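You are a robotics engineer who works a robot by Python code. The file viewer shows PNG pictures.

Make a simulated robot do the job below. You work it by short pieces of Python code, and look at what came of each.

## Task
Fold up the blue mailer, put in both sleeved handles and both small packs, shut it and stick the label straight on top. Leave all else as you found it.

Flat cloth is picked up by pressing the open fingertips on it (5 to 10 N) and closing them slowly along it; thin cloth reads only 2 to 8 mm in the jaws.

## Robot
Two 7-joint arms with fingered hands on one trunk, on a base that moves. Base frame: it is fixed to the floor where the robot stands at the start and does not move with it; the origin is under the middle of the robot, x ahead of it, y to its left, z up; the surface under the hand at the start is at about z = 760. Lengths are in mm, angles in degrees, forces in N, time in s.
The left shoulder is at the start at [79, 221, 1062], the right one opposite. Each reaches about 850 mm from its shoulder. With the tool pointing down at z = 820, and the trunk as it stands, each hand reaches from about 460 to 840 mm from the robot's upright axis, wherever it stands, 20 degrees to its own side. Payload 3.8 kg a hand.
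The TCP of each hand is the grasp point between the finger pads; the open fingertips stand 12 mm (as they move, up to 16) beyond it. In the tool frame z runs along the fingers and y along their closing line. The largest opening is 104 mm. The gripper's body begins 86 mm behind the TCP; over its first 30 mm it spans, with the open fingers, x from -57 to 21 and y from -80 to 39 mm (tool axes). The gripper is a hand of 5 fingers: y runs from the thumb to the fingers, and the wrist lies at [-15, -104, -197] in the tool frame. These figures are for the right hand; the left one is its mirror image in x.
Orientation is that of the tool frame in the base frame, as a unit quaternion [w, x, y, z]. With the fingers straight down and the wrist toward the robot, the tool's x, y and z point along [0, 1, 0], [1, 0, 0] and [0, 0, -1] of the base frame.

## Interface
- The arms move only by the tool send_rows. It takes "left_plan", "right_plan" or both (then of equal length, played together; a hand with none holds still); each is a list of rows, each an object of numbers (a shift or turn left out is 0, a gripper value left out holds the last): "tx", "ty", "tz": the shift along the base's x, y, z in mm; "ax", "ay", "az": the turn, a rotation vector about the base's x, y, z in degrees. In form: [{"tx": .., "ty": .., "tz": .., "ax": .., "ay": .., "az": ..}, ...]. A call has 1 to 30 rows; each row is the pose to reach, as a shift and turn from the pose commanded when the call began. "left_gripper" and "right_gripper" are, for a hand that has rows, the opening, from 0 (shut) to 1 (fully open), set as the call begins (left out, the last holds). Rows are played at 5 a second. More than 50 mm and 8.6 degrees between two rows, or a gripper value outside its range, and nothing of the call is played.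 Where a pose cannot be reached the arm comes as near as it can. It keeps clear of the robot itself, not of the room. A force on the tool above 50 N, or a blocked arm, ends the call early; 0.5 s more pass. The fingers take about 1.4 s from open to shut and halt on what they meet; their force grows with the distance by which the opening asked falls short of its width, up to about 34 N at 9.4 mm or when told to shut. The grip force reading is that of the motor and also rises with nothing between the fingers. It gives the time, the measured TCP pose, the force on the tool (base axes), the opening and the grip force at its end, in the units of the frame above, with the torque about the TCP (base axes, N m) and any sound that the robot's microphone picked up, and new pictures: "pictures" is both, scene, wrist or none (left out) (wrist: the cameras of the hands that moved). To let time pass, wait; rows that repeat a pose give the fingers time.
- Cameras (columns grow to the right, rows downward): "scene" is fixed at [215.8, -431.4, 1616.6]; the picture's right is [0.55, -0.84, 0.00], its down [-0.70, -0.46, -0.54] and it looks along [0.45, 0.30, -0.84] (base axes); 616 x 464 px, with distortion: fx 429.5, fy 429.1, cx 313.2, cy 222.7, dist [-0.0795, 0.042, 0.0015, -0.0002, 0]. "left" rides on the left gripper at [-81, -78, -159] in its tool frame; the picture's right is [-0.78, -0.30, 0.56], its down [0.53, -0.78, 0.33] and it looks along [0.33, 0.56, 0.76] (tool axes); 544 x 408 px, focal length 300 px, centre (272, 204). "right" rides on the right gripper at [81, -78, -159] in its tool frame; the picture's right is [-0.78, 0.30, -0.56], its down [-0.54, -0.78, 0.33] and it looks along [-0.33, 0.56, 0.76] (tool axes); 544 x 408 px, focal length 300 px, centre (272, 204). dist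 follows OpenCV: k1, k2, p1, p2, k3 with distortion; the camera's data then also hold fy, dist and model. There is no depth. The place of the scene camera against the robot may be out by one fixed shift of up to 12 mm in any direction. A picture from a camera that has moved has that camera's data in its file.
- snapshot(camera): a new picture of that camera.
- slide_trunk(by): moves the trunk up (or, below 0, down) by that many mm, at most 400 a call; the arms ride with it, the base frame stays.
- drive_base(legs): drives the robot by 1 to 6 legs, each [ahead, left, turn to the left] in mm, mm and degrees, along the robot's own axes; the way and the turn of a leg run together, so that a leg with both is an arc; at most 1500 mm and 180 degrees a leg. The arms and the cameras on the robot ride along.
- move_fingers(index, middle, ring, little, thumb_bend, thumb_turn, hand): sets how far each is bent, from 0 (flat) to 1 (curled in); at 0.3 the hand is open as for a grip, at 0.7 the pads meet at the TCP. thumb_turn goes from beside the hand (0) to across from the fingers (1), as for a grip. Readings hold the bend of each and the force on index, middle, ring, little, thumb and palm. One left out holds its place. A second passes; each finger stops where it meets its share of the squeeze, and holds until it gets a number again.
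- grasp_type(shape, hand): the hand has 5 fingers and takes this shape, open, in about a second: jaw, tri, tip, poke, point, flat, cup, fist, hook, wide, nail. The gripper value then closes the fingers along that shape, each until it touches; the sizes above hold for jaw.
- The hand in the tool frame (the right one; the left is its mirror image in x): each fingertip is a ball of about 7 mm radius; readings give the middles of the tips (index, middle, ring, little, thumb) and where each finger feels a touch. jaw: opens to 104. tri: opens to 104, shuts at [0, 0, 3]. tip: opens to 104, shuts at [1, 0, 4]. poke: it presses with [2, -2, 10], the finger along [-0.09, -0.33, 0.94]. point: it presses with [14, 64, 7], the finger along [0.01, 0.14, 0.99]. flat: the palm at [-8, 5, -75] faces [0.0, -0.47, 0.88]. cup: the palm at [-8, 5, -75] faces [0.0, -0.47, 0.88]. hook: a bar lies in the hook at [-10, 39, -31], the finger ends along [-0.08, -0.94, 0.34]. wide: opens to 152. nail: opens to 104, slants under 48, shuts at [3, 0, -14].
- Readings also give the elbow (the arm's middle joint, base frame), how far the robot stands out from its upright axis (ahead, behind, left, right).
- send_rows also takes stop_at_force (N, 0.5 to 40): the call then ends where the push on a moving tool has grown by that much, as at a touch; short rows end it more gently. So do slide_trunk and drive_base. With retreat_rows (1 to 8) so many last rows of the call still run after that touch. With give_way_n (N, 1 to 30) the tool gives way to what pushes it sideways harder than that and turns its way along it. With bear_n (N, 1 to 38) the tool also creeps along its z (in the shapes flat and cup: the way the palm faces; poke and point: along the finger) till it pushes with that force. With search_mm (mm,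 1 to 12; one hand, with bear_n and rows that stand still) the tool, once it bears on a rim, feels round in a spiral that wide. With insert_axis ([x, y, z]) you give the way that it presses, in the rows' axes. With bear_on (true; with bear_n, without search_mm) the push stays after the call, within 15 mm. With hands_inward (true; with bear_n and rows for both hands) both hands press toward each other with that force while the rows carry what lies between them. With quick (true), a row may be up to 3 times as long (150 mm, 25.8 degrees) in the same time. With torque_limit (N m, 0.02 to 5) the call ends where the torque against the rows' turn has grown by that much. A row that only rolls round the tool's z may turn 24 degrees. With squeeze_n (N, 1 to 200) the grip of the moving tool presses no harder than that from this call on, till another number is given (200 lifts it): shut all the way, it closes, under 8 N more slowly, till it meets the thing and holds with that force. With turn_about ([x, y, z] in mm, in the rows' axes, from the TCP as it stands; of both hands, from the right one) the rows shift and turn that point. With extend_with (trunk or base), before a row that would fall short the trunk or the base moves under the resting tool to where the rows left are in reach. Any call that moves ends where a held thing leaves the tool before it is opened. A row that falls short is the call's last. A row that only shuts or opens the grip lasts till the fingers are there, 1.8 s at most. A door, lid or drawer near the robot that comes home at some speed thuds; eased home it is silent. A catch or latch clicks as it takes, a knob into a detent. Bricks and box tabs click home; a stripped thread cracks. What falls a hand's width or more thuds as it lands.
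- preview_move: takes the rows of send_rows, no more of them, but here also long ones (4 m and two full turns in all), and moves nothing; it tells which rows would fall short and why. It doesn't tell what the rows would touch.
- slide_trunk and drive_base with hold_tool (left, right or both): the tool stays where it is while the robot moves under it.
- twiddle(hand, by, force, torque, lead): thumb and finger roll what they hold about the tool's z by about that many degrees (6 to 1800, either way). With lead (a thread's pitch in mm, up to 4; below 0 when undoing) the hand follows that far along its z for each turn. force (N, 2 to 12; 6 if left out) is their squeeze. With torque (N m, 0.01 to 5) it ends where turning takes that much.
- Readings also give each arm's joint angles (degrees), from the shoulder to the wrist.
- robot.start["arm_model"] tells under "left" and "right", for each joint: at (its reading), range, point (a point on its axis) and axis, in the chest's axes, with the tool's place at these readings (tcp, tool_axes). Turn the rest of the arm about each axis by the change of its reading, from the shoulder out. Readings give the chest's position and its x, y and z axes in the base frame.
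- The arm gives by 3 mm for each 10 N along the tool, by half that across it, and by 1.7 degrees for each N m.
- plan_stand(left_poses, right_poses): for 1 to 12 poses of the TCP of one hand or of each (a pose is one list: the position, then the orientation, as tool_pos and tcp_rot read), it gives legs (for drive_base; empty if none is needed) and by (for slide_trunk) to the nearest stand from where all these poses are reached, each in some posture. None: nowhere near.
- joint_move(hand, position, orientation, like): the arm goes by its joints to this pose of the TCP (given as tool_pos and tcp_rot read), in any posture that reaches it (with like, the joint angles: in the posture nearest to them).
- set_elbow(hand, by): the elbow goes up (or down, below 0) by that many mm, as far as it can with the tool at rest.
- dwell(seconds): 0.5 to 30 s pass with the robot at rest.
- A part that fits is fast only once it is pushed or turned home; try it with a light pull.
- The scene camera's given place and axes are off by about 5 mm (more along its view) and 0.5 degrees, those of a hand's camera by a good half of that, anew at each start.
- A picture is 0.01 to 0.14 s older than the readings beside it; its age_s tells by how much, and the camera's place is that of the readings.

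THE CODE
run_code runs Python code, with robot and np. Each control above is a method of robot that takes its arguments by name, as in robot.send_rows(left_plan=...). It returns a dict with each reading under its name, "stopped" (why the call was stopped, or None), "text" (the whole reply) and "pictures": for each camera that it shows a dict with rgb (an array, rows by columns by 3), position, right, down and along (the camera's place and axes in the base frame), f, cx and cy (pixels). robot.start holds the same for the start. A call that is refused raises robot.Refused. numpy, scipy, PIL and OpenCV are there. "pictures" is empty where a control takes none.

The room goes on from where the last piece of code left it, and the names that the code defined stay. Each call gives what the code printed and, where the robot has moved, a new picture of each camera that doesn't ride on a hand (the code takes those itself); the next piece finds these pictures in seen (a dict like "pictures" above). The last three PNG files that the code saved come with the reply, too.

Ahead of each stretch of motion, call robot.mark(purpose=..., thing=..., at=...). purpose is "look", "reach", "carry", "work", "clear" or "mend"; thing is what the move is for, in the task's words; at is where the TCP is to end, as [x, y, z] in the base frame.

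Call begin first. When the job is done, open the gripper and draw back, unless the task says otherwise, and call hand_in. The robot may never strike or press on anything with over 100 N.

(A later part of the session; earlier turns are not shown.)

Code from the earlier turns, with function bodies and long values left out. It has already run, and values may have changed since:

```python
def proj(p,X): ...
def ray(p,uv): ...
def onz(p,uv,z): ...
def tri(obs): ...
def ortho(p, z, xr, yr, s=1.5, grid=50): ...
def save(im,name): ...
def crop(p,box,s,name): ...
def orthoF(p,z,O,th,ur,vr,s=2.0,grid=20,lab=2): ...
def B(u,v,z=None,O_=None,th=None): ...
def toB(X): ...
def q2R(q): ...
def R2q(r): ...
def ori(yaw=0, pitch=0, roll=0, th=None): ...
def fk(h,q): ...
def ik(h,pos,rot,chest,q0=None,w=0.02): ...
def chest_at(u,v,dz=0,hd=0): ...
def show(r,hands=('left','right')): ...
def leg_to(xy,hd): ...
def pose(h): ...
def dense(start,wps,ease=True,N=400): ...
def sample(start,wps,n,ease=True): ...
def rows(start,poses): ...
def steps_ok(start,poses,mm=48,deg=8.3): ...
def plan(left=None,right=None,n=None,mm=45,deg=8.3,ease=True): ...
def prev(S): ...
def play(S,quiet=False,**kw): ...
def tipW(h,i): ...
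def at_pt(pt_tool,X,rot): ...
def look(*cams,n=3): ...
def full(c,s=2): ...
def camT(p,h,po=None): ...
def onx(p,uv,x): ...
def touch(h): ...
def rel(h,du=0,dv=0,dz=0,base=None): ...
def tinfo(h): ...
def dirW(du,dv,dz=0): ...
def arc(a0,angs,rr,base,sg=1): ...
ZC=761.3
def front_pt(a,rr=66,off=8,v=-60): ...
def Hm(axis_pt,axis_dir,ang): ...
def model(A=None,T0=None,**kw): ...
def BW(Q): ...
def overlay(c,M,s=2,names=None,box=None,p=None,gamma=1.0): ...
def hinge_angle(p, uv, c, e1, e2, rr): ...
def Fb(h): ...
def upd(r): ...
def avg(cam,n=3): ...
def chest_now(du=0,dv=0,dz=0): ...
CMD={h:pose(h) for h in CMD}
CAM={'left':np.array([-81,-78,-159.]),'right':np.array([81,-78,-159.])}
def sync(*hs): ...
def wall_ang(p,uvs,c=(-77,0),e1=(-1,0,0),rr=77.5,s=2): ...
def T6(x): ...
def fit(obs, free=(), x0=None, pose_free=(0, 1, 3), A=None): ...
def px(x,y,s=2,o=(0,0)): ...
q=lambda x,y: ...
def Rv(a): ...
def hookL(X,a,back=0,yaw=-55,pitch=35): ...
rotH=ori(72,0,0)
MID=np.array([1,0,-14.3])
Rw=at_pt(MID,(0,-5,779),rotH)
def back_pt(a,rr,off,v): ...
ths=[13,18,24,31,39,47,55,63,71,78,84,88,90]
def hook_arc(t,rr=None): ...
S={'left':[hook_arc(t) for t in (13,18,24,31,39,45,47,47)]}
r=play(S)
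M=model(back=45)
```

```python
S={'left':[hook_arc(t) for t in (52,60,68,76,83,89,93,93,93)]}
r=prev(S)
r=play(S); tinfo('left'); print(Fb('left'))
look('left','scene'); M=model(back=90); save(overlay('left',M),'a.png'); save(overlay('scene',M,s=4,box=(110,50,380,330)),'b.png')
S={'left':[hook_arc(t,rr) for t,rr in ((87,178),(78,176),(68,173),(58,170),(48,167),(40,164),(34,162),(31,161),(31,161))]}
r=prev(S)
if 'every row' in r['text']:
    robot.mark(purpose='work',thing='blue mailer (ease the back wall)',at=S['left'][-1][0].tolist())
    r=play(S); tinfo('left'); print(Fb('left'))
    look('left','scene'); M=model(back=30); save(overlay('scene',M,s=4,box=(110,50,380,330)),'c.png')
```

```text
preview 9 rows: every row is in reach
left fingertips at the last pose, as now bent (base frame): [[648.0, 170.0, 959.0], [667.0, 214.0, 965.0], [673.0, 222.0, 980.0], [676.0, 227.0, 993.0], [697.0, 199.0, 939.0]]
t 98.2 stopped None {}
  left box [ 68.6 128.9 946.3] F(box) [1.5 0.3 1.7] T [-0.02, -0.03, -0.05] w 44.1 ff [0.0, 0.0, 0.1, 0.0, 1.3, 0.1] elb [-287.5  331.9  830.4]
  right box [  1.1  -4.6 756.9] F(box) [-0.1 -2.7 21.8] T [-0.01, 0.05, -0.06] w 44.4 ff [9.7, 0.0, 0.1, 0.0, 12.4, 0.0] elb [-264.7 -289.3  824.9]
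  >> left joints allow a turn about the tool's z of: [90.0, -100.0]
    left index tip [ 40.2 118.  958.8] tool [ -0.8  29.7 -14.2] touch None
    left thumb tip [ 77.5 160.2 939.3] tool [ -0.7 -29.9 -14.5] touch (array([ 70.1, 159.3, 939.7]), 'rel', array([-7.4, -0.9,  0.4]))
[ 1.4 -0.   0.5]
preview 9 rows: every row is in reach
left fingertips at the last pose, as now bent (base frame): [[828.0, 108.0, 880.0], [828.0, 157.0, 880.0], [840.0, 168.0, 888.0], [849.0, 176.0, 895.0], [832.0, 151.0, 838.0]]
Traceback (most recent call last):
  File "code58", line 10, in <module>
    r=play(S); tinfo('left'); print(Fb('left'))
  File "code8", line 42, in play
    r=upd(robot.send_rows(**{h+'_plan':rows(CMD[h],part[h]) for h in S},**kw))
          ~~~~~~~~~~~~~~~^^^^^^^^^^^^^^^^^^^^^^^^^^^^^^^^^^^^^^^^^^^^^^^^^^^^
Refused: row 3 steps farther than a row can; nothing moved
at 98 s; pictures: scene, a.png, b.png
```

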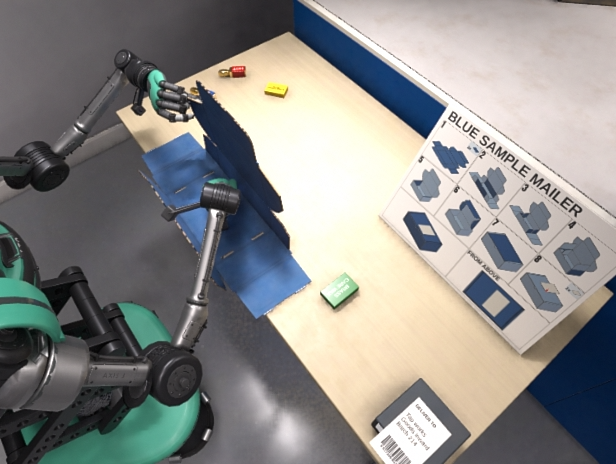

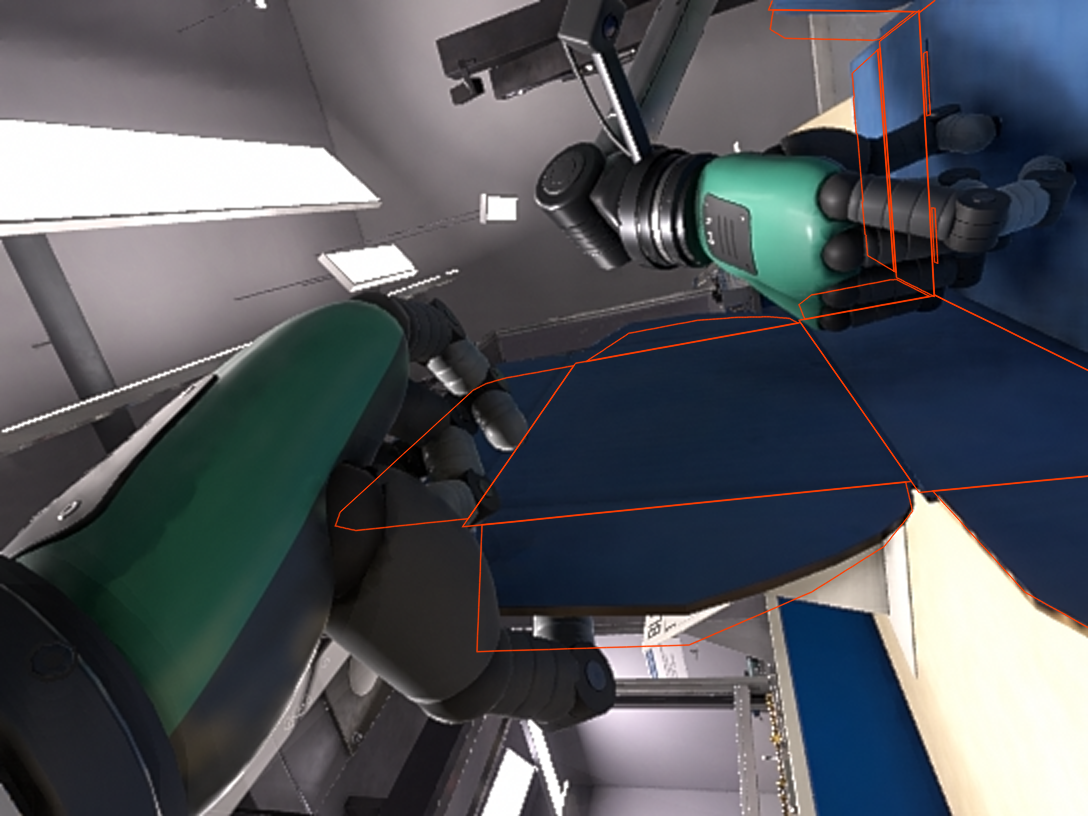

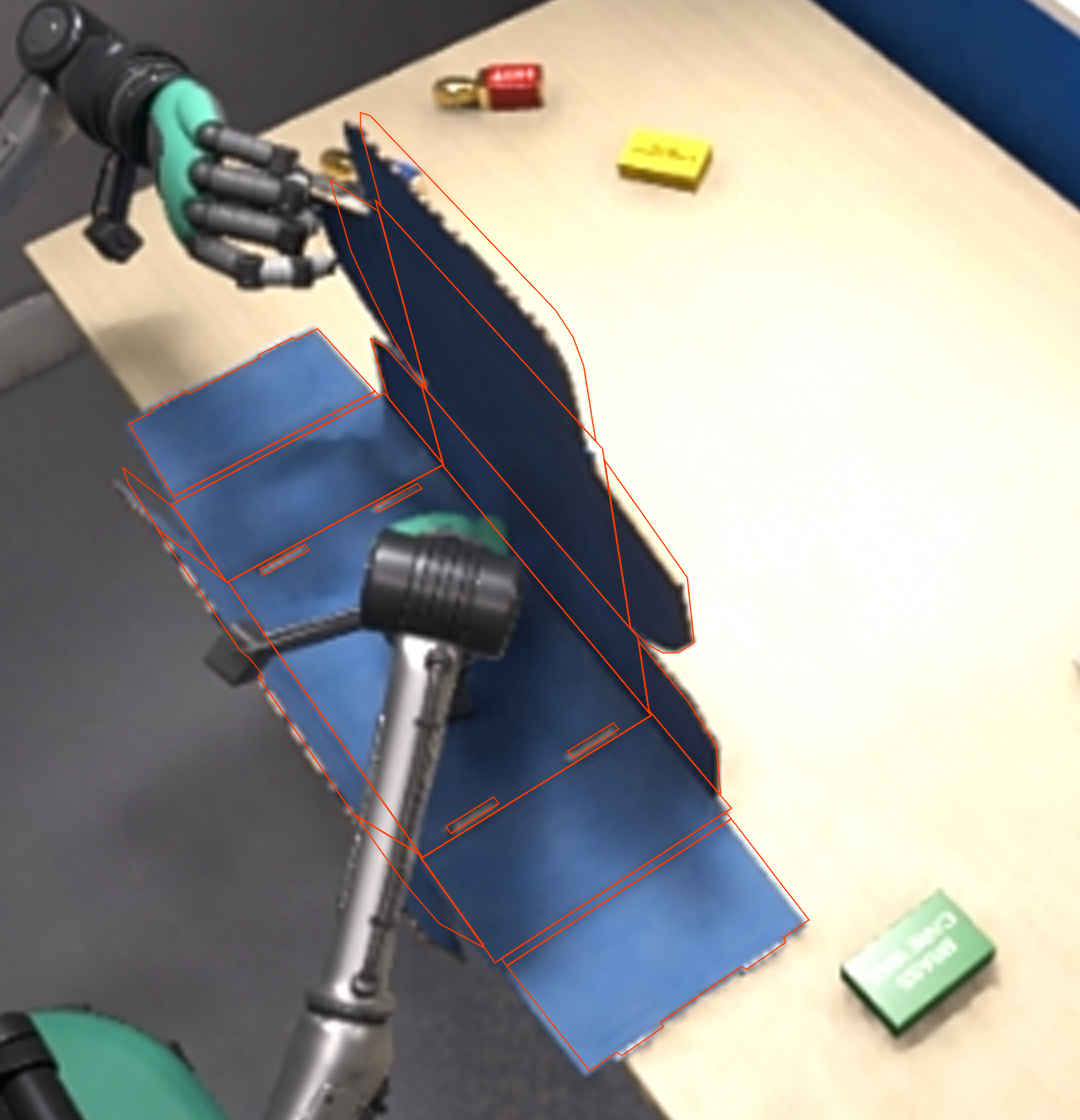

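```python
def along(h,fn,mm=45,deg=8.2,n=1,ease=True):
    while True:
        s=np.arange(1,n+1)/n
        if ease: s=0.65*s+0.35*(0.5-0.5*np.cos(np.pi*s))
        Q=[fn(x) for x in s]
        if steps_ok(CMD[h],Q,mm,deg): return Q
        n+=1
        if n>60: raise Exception('no steps')
S={'left':along('left',lambda s:hook_arc(93-61*s,178-16*s))}
r=prev(S)
if 'every row' in r['text']:
    robot.mark(purpose='work',thing='blue mailer (ease the back wall)',at=S['left'][-1][0].tolist())
    r=play(S); tinfo('left'); print(Fb('left'))
    look('left','scene'); M=model(back=30); save(overlay('scene',M,s=4,box=(110,50,380,330)),'c.png'); save(overlay('left',M),'a.png')
```

```text
preview 8 rows: every row is in reach
left fingertips at the last pose, as now bent (base frame): [[827.0, 109.0, 883.0], [827.0, 157.0, 883.0], [839.0, 168.0, 891.0], [848.0, 176.0, 898.0], [832.0, 151.0, 841.0]]
t 100.3 stopped None {}
  left box [233.7 131.5 853.1] F(box) [-0.3 -0.4 -0.7] T [0.04, 0.0, 0.02] w 44.9 ff [0.0, 0.0, 0.1, 0.1, 0.2, 0.0] elb [-210.9  290.3  882.9]
  right box [  1.2  -4.4 757.1] F(box) [ 0.4 -3.9 22.4] T [-0.03, 0.05, 0.03] w 45.1 ff [8.7, 0.1, 0.0, 0.0, 13.0, 0.0] elb [-265.3 -287.4  825.5]
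  >> left joints allow a turn about the tool's z of: [30.0, -100.0]
    left index tip [228.9 118.3 882.9] tool [ -0.8  29.7 -14.2] touch None
    left thumb tip [220.7 159.4 840.5] tool [ -0.7 -29.9 -14.5] touch None
[-0.3 -0.4 -0.7]
at 100 s; pictures: scene, c.png, a.png
```

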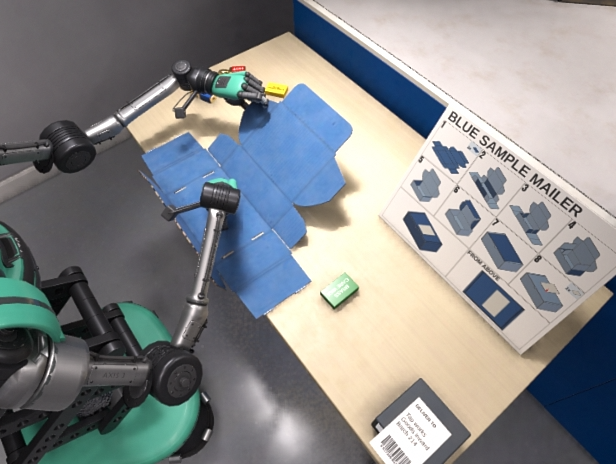

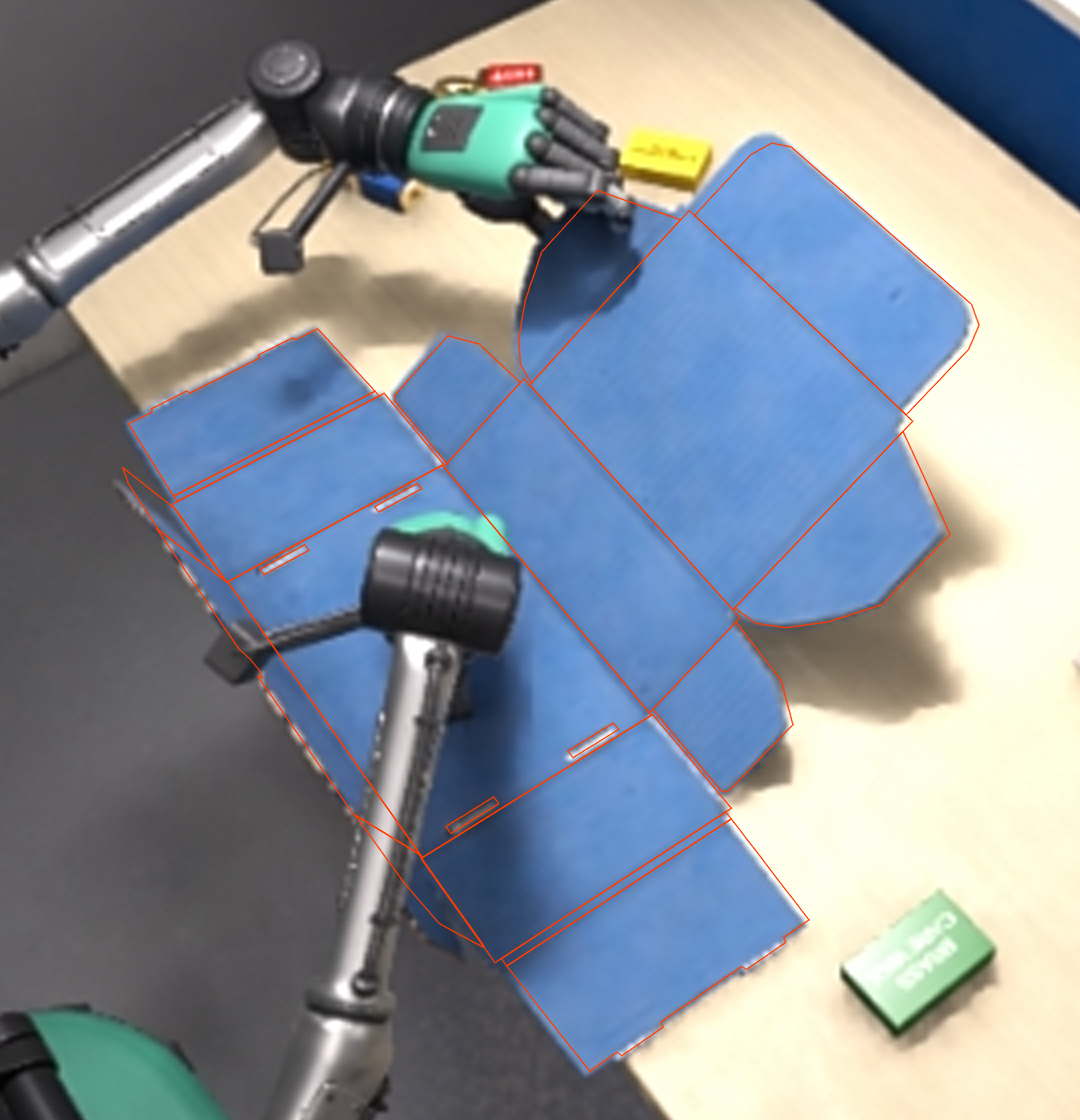

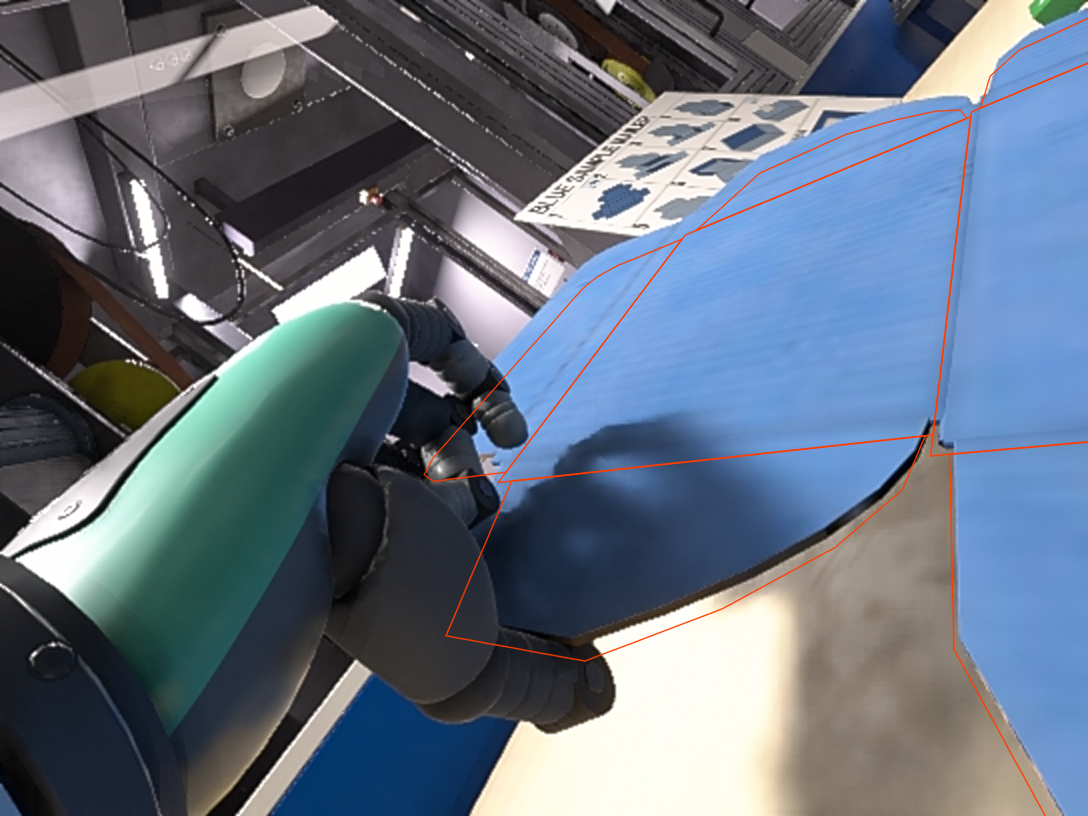

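```python
sync('right')
rotH=ori(42,0,0); Rw=at_pt(MID,(-8,-253,786),rotH)
S=plan(right=[rel('right',0,-4,30),at_pt(MID,(-8,-225,800),rotH),Rw],mm=45); r=prev(S)
robot.mark(purpose='reach',thing='blue mailer (hold its side panel)',at=Rw[0].tolist())
r=play(S,quiet=True); sync('right'); print(tipW('right',0),tipW('right',4))
w=at_pt(MID,(-8,-253,772.5),rotH)
robot.mark(purpose='work',thing='blue mailer (hold its side panel)',at=w[0].tolist())
S=plan(right=[w],n=2); S['right']+=[w]*3
r=play(S,bear_n=28,bear_on=True); tinfo('right'); tinfo('left')
def hook2(t):
    if t<=93: return hook_arc(t,162+20*(t-32)/61)
    f=(t-93)/55
    return hookL(back_pt(t,182+3*f,7,160),66+16*f,yaw=-86.5-2*f,pitch=45.4+9*f)
for t in (93,110,125,140,150):
    p,qq=hook2(t); n=np.array([-np.sin(np.radians(t)),0,np.cos(np.radians(t))]); e=np.array([np.cos(np.radians(t)),0,np.sin(np.radians(t))])
    d=lambda x:(lambda X:np.array([(X-[77,0,ZC])@n,(X-[77,0,ZC])@e,X[1]]))(toB(p+qq.apply(x)))
    print(t,'cam',toB(p+qq.apply(CAM['left'])),'wrist',toB(p+qq.apply([15,-104,-197])),'n,r,v idx',d([-0.8,29.7,-14.2]),'mid',d([9,10,-37]),'midtip',d([9,-4,-45]),'ring',d([25,10,-42]),'IP',d([0,-52,-27]),'thb',d([0,-45,-55]))
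S={'left':along('left',lambda s:hook2(32+s*(135-32)))}; r=prev(S)
```

```text
preview 10 rows: every row is in reach
right fingertips at the last pose, as now bent (base frame): [[505.0, -153.0, 773.0], [479.0, -175.0, 807.0], [482.0, -191.0, 813.0], [486.0, -202.0, 819.0], [451.0, -176.0, 774.0]]
[  12.7 -237.   771.2] [ -31.8 -276.3  773.1]
t 104.1 stopped None {}
  left box [230.5 133.1 852.8] F(box) [ 0.6  0.2 -0.2] T [0.02, 0.02, -0.02] w 44.9 ff [0.0, 0.1, 0.0, 0.0, 0.1, 0.0] elb [-210.   292.7  881.7]
  right box [  -7.5 -254.3  757. ] F(box) [-4.8 -7.  27.8] T [-0.15, 0.28, -0.05] w 44.6 ff [6.9, 0.1, 0.0, 0.0, 20.8, 0.1] elb [-377.3 -402.   835.7]
  >> right joints allow a turn about the tool's z of: [140.0, -170.0]
    right index tip [  13.4 -233.5  773.1] tool [  1.2  29.5 -16.1] touch (array([   7.9, -233.6,  764.2]), 'rel', array([-5.6, -0.1, -8.9]))
    right thumb tip [ -29.7 -273.9  771.7] tool [  0.1 -29.6 -14.7] touch (array([ -23.5, -272.8,  764. ]), 'rel', array([ 6.3,  1.1, -7.7]))
    left index tip [225.6 119.8 882.5] tool [ -0.8  29.7 -14.2] touch None
    left thumb tip [217.6 161.  840.2] tool [ -0.7 -29.9 -14.5] touch None
93 cam [-22.4 291.3 889.8] wrist [  7.9 342.4 978.2] n,r,v idx [ 29.  203.3 117.8] mid [ 27.1 211.3 148.4] midtip [ 23.7 208.5 163.9] ring [ 23.1 226.9 152.9] IP [-13.4 178.1 184.2] thb [  9.  188.5 199.2]
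110 cam [-64.1 295.3 872.9] wrist [-39.2 345.7 963.3] n,r,v idx [ 25.6 212.1 119.9] mid [ 20.8 218.9 150.4] midtip [ 17.3 215.1 165.7] ring [ 13.5 233.2 155. ] IP [-13.5 177.3 183.8] thb [  5.6 191.7 200. ]
125 cam [-96.6 298.6 846.5] wrist [-76.7 348.3 938.5] n,r,v idx [ 21.1 219.5 121.7] mid [ 14.1 224.4 152.2] midtip [ 10.8 219.6 167.3] ring [  4.1 237.1 156.8] IP [-13.2 176.4 183.4] thb [  2.3 193.6 200.6]
140 cam [-122.1  301.6  810.7] wrist [-107.2  350.5  904. ] n,r,v idx [ 15.2 226.  123.7] mid [  6.5 228.6 154.1] midtip [  3.7 222.8 168.9] ring [ -5.8 239.1 158.6] IP [-12.4 175.4 183. ] thb [ -0.8 194.6 201.2]
150 cam [-134.   303.4  782.6] wrist [-122.4  351.8  876.7] n,r,v idx [ 10.5 229.8 125.1] mid [  1.1 230.6 155.3] midtip [ -1.2 224.2 169.9] ring [-12.5 239.4 159.8] IP [-11.6 174.8 182.7] thb [ -2.8 194.9 201.5]
preview 14 rows: every row is in reach
left fingertips at the last pose, as now bent (base frame): [[526.0, 219.0, 908.0], [549.0, 261.0, 914.0], [553.0, 269.0, 930.0], [554.0, 275.0, 942.0], [581.0, 239.0, 896.0]]
at 104 s; pictures: scene
```

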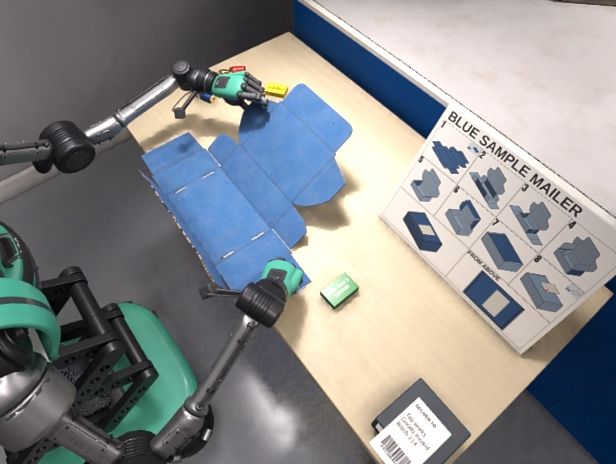

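```python
robot.mark(purpose='work',thing='blue mailer (set the back crease)',at=S['left'][-1][0].tolist())
r=play(S); tinfo('left'); print(Fb('left'))
look('left','right','scene'); M=model(back=133); save(overlay('scene',M,s=4,box=(90,50,380,330)),'c.png'); save(overlay('left',M),'a.png'); save(overlay('right',M),'b.png')
```

```text
t 107.4 stopped None {}
  left box [-61.7 131.4 900.5] F(box) [-0.5  0.2  2.1] T [0.03, -0.08, 0.0] w 45.5 ff [0.0, 1.9, 0.0, 0.0, 2.5, 0.0] elb [-401.9  330.9  791.4]
  right box [  -7.3 -252.6  755.2] F(box) [-2.4 -2.9 26.8] T [0.05, 0.02, 0.25] w 43.6 ff [12.2, 0.0, 0.0, 0.0, 14.1, 0.1] elb [-374.8 -401.4  831.9]
  >> left joints allow a turn about the tool's z of: [60.0, -150.0]
    left index tip [-93.3 124.3 906.5] tool [ -0.8  29.7 -14.2] touch None
    left middle tip [-86.7 170.6 913.8] tool [  9.4  -2.5 -47.4] touch (array([-73.6, 153.6, 914.5]), 'rel', array([ 13.1, -17. ,   0.7]))
    left thumb tip [-47.2 162.  897. ] tool [  0.6 -30.6 -15. ] touch (array([-52.4, 160.3, 891.7]), 'rel', array([-5.2, -1.7, -5.3]))
[-0.5  0.2  2.1]
at 107 s; pictures: scene, c.png, a.png, b.png
```

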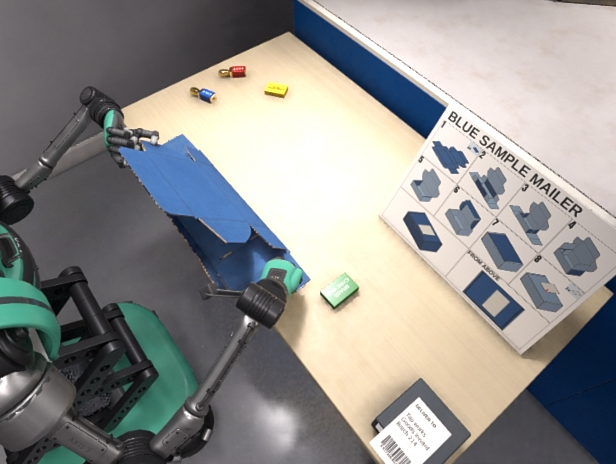

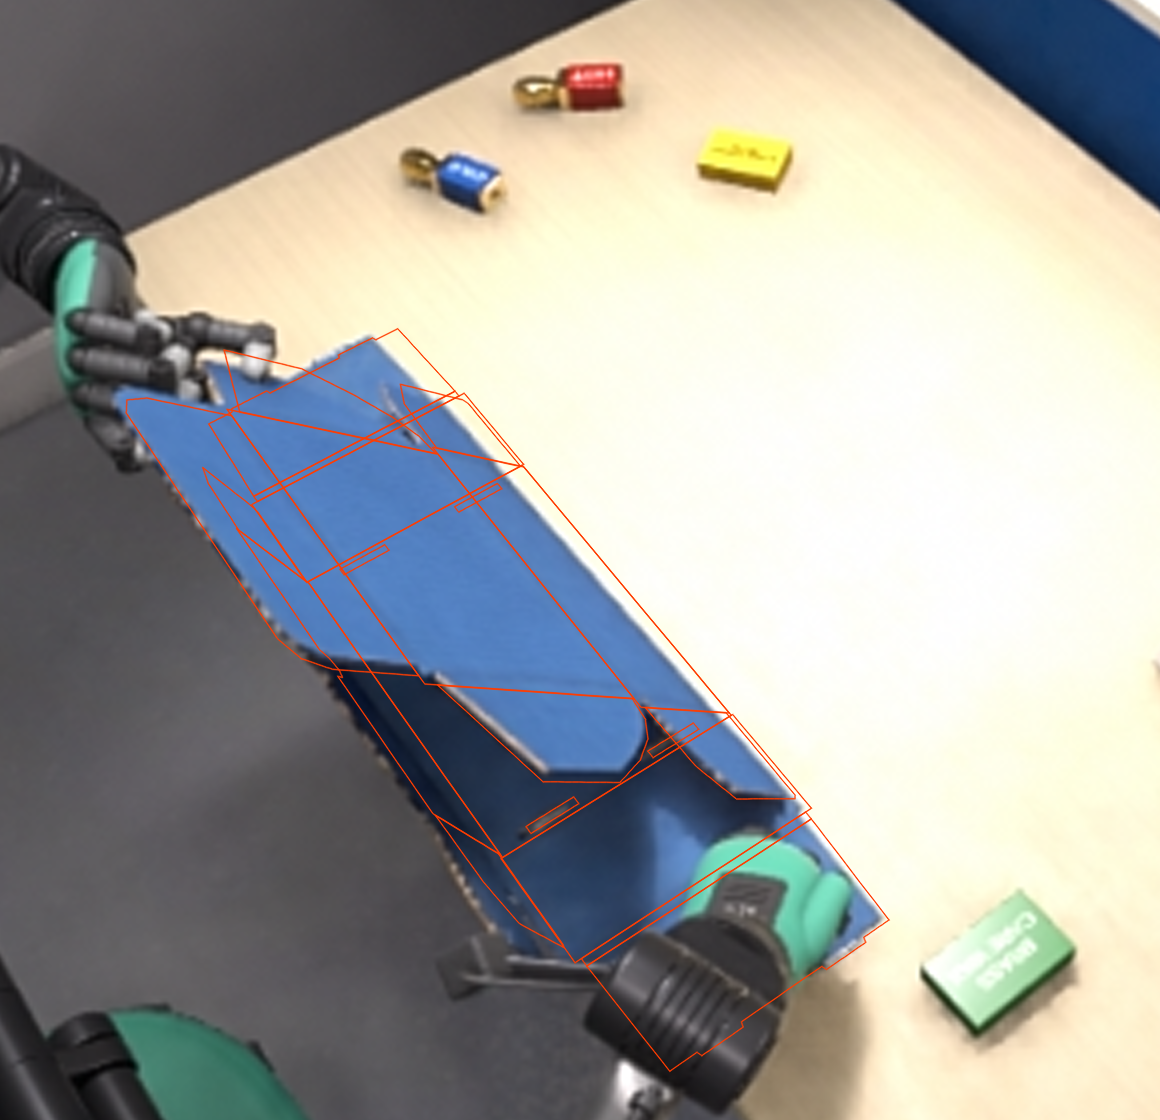

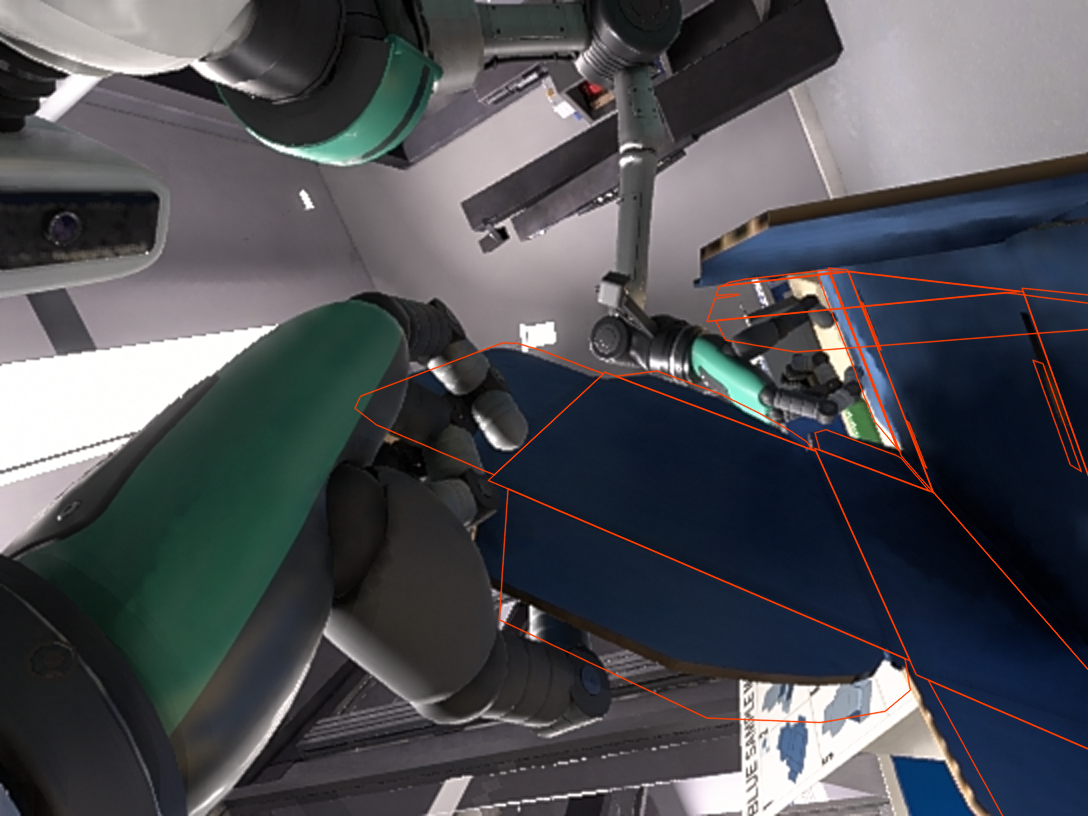

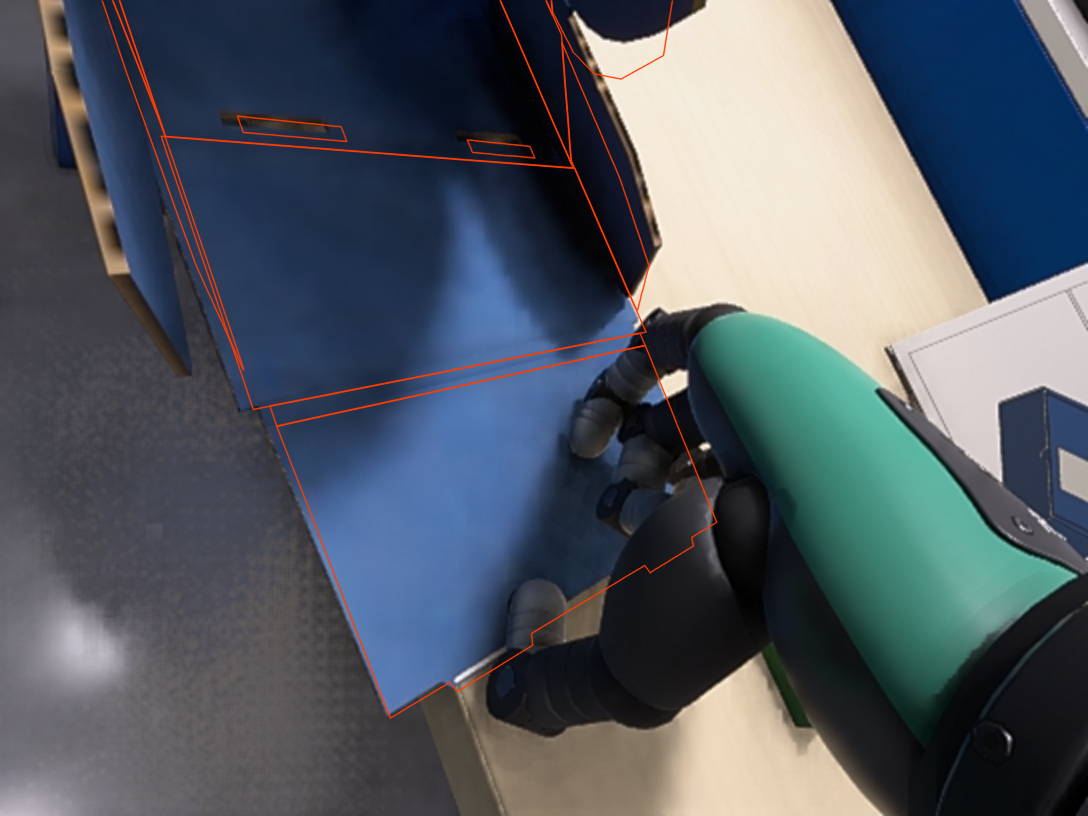

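```python
def hook3(t,du=-8,dv=2):
    p,qq=hook2(t); return (p+dirW(du,dv),qq)
S={'left':[hook3(138,-3,1),hook3(142,-6,2),hook3(146),hook3(149),hook3(149),hook3(149)]}
r=prev(S)
robot.mark(purpose='work',thing='blue mailer (set the back crease)',at=S['left'][-1][0].tolist())
r=play(S); tinfo('left'); print(Fb('left'))
look('left','right','scene'); M=model(back=143,T0=T6([-6,1,0,1.3,0,0])); save(overlay('scene',M,s=4,box=(90,50,380,330)),'c.png'); save(overlay('left',M),'a.png'); save(overlay('right',M),'b.png')
```

```text
preview 6 rows: every row is in reach
left fingertips at the last pose, as now bent (base frame): [[490.0, 236.0, 870.0], [513.0, 277.0, 878.0], [517.0, 285.0, 893.0], [518.0, 292.0, 906.0], [547.0, 254.0, 863.0]]
t 108.9 stopped None {}
  left box [-99.3 133.7 865.9] F(box) [ 1.  -0.1  1.3] T [0.02, -0.03, -0.01] w 44.4 ff [0.0, 0.1, 0.0, 0.0, 1.9, 0.1] elb [-439.3  324.8  783.2]
  right box [  -5.  -253.   756.3] F(box) [-0.1 -3.2 26.9] T [-0.02, 0.05, 0.2] w 43.2 ff [12.1, 0.1, 0.0, 0.0, 14.8, 0.0] elb [-376.6 -403.7  835.4]
  >> left joints allow a turn about the tool's z of: [40.0, -160.0]
    left index tip [-131.5  128.   869.8] tool [ -0.8  29.7 -14.2] touch None
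    left thumb tip [-83.9 163.2 862. ] tool [ -0.8 -30.  -14.8] touch (array([-84.9, 156.2, 855.2]), 'rel', array([-1. , -7. , -6.8]))
[2.  0.4 1.6]
at 109 s; pictures: scene, c.png, a.png, b.png
```

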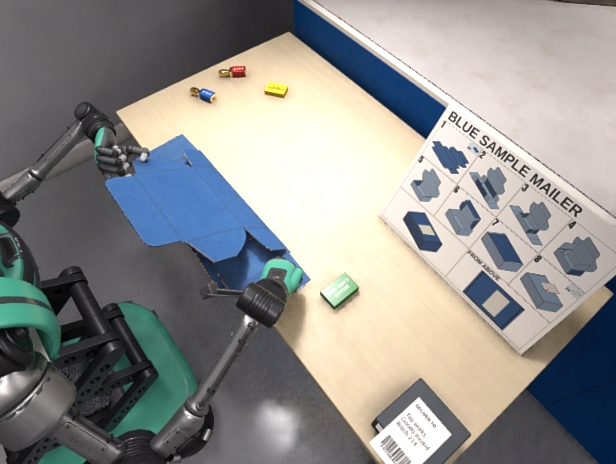

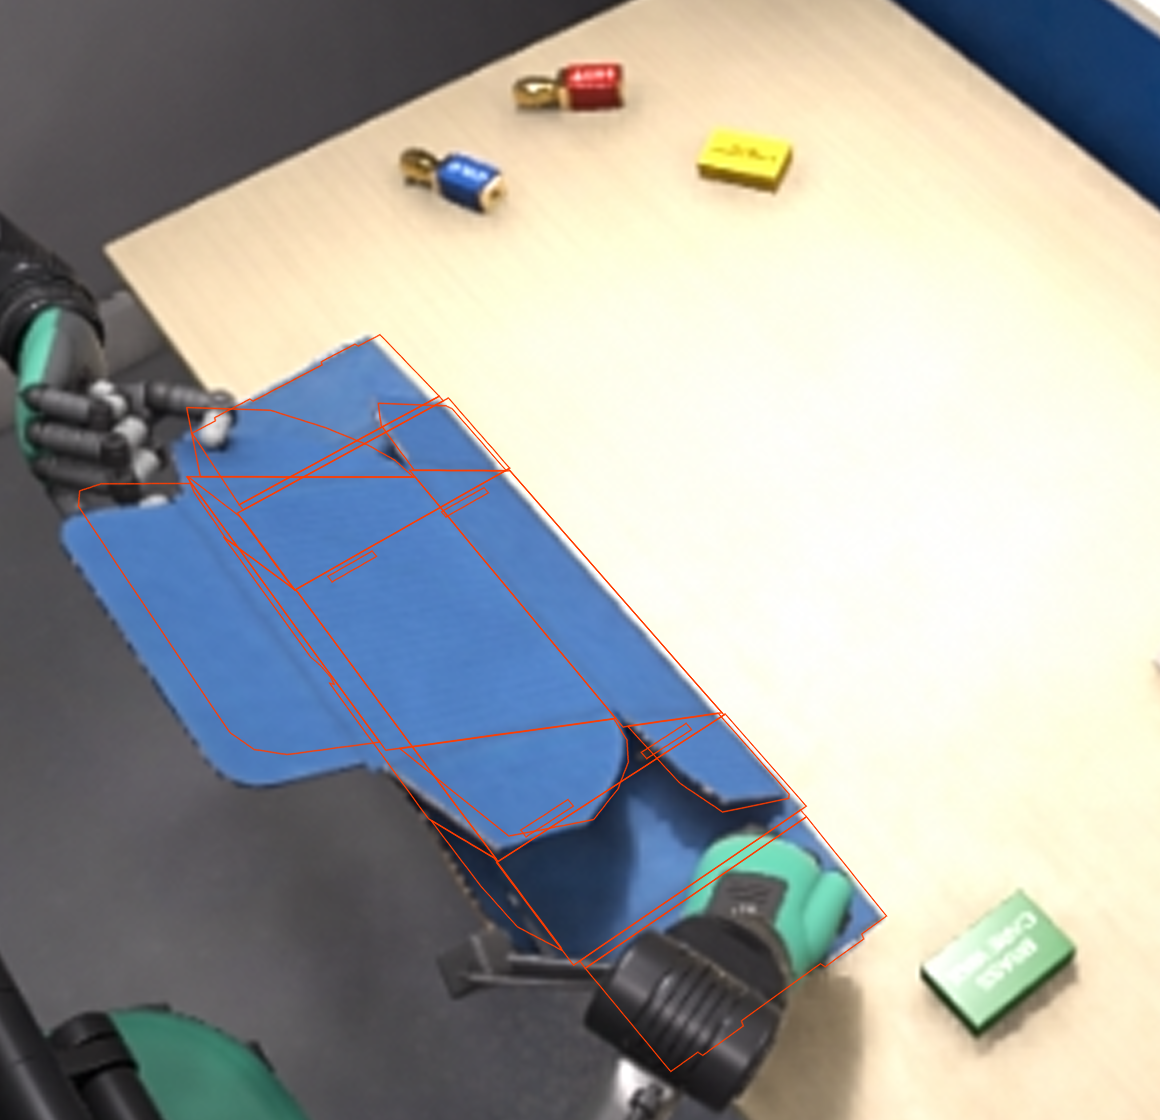

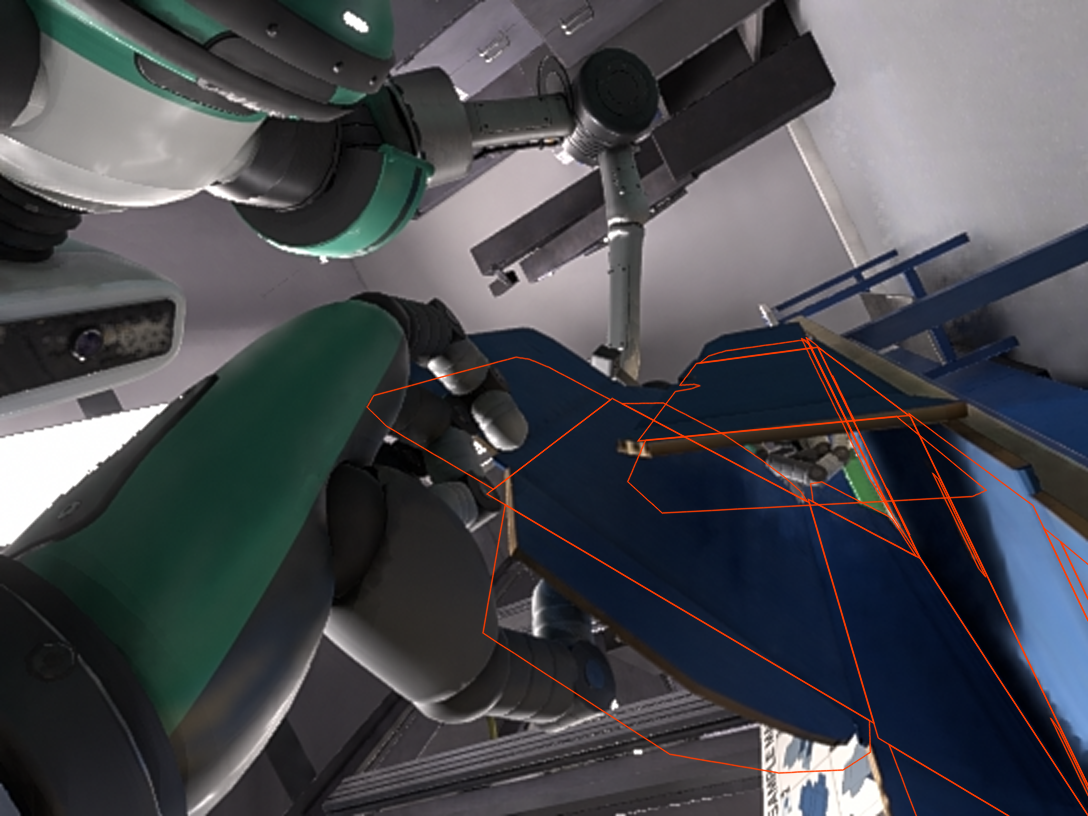

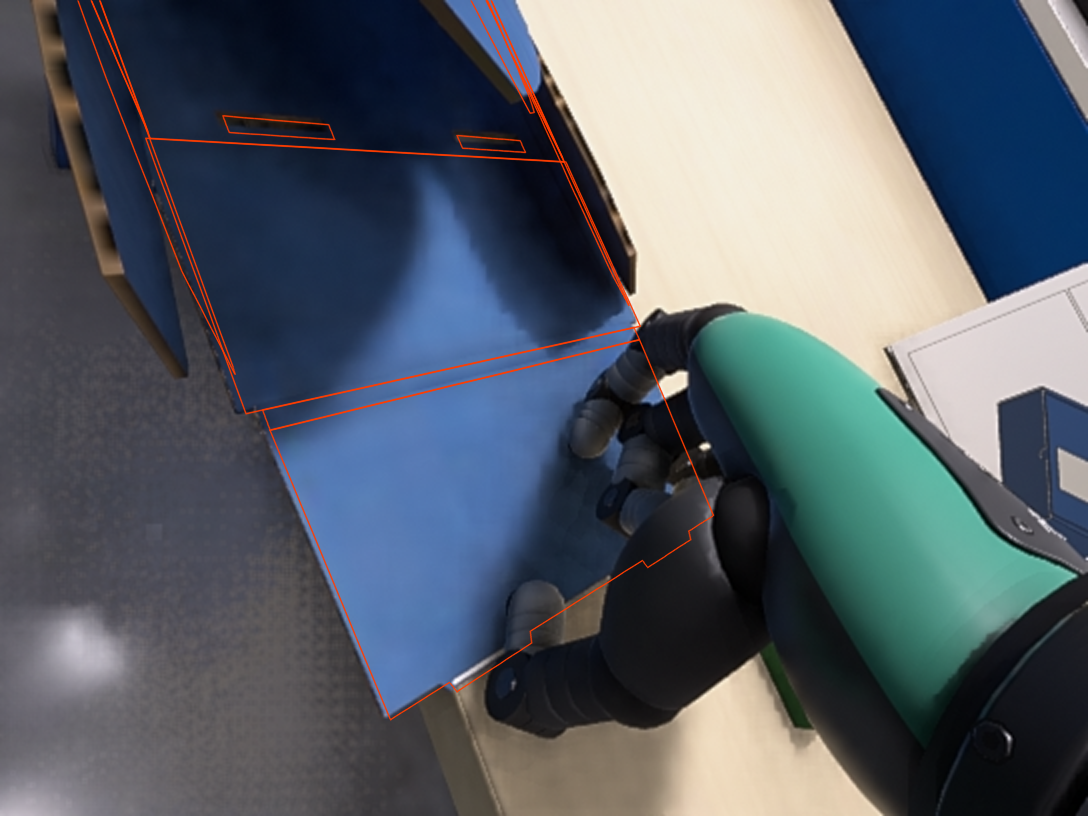

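```python
for s in (2,5,8):
    r=upd(robot.dwell(seconds=s)); print(r['time_s'],np.round(Fb('left'),2).tolist(),r['left_finger forces'],r['left_touch'])
look('left','right','scene'); save(overlay('left',M),'a.png'); save(overlay('right',M),'b.png')
```

```text
111.0 [0.57, 0.17, 1.74] [0.0, 0.0, 0.1, 0.0, 1.8, 0.0] [None, None, None, None, [-8.1, -27.2, -11.4]]
116.0 [0.59, 0.53, 1.67] [0.0, 0.1, 0.0, 0.0, 1.6, 0.0] [None, None, None, None, [-6.4, -27.5, -13.4]]
124.0 [0.44, 0.25, 1.5] [0.1, 0.1, 0.0, 0.1, 1.5, 0.1] [None, None, None, None, [-8.2, -27.7, -13.4]]
at 124 s; pictures: scene, a.png, b.png
```

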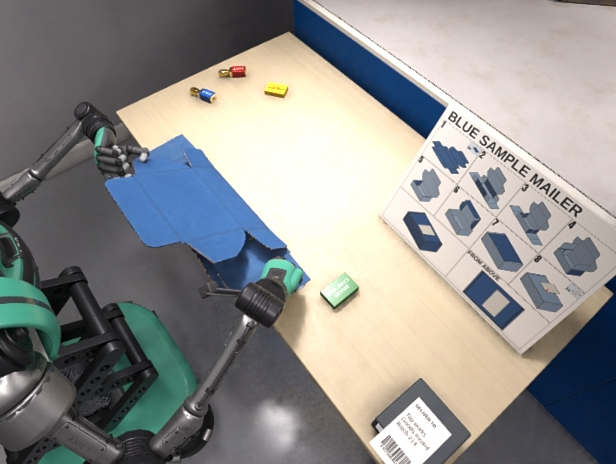

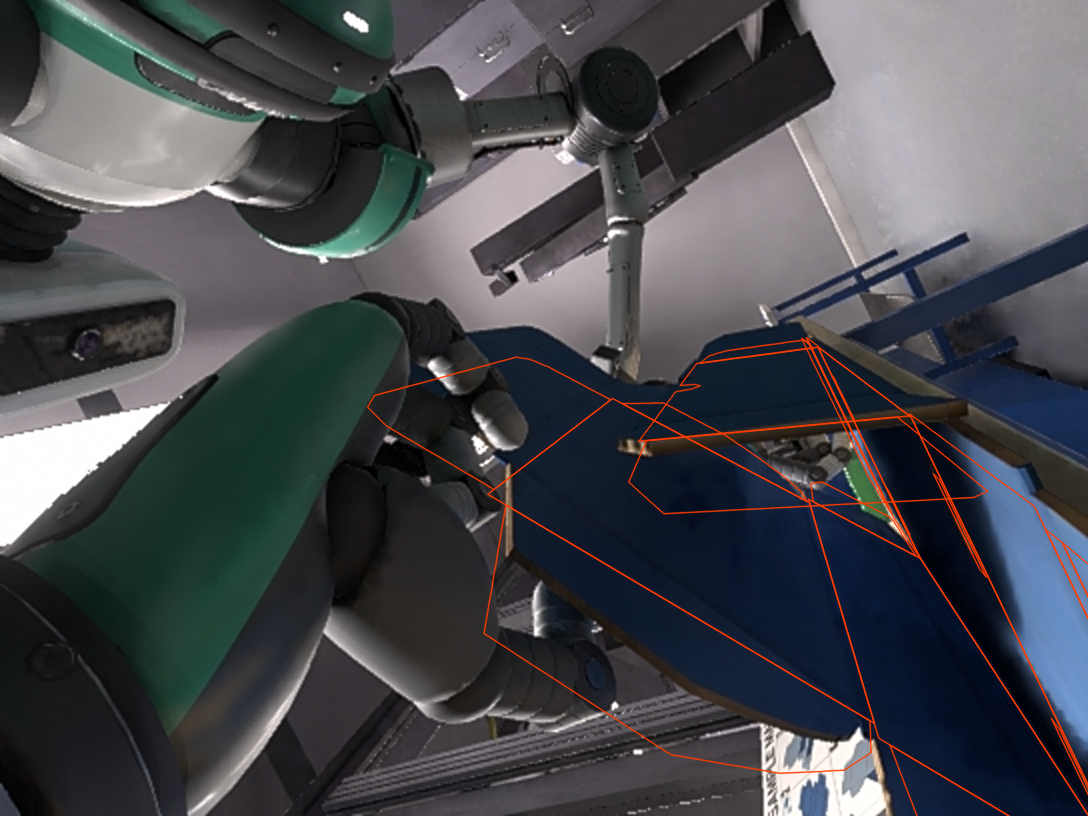

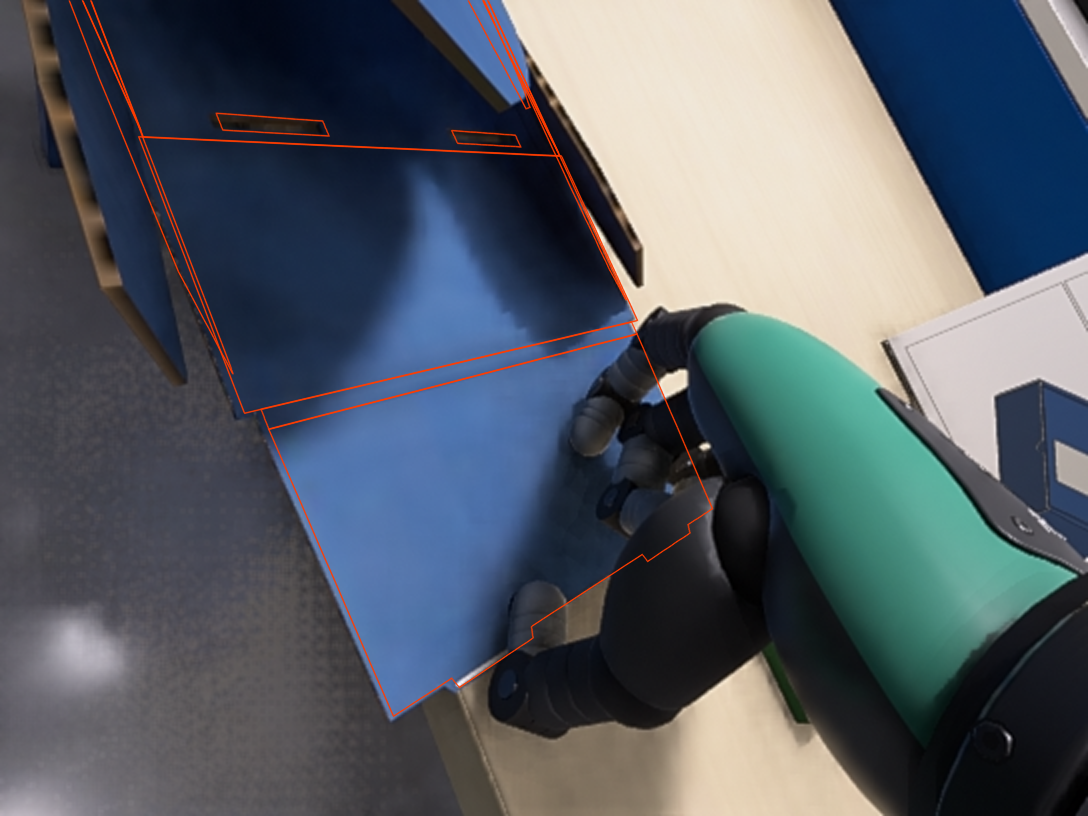

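```python
S={'left':along('left',lambda s:hook3(149-s*(149-72),-8-2*s,2+2*s))}; r=prev(S)
robot.mark(purpose='clear',thing='blue mailer (let the back wall stand)',at=S['left'][-1][0].tolist())
r=play(S); tinfo('left')
look('left','right','scene'); M=model(back=80,front=73,T0=T6([-6,1,0,1.3,0,0])); save(overlay('scene',M,s=4,box=(90,50,380,330)),'c.png'); save(overlay('left',M),'a.png'); save(overlay('right',M),'b.png')
```

```text
preview 8 rows: every row is in reach
left fingertips at the last pose, as now bent (base frame): [[711.0, 151.0, 959.0], [725.0, 198.0, 959.0], [734.0, 206.0, 972.0], [740.0, 213.0, 983.0], [748.0, 185.0, 925.0]]
t 126.7 stopped None {}
  left box [128.3 133.6 937.2] F(box) [-0.6 -0.2 -0.4] T [-0.02, -0.02, 0.01] w 43.8 ff [0.0, 0.1, 0.1, 0.1, 0.1, 0.0] elb [-259.5  320.2  844.7]
  right box [  -5.2 -252.6  756.3] F(box) [-1.9 -0.3 27.2] T [-0.07, 0.08, -0.25] w 44.0 ff [11.1, 0.0, 0.1, 0.0, 16.6, 0.0] elb [-373.9 -398.7  832.6]
  >> left joints allow a turn about the tool's z of: [100.0, -70.0]
    left index tip [106.  121.4 958.2] tool [ -0.8  29.7 -14.2] touch None
    left thumb tip [130.2 164.5 924.7] tool [ -0.8 -30.  -14.8] touch None
at 127 s; pictures: scene, c.png, a.png, b.png
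```

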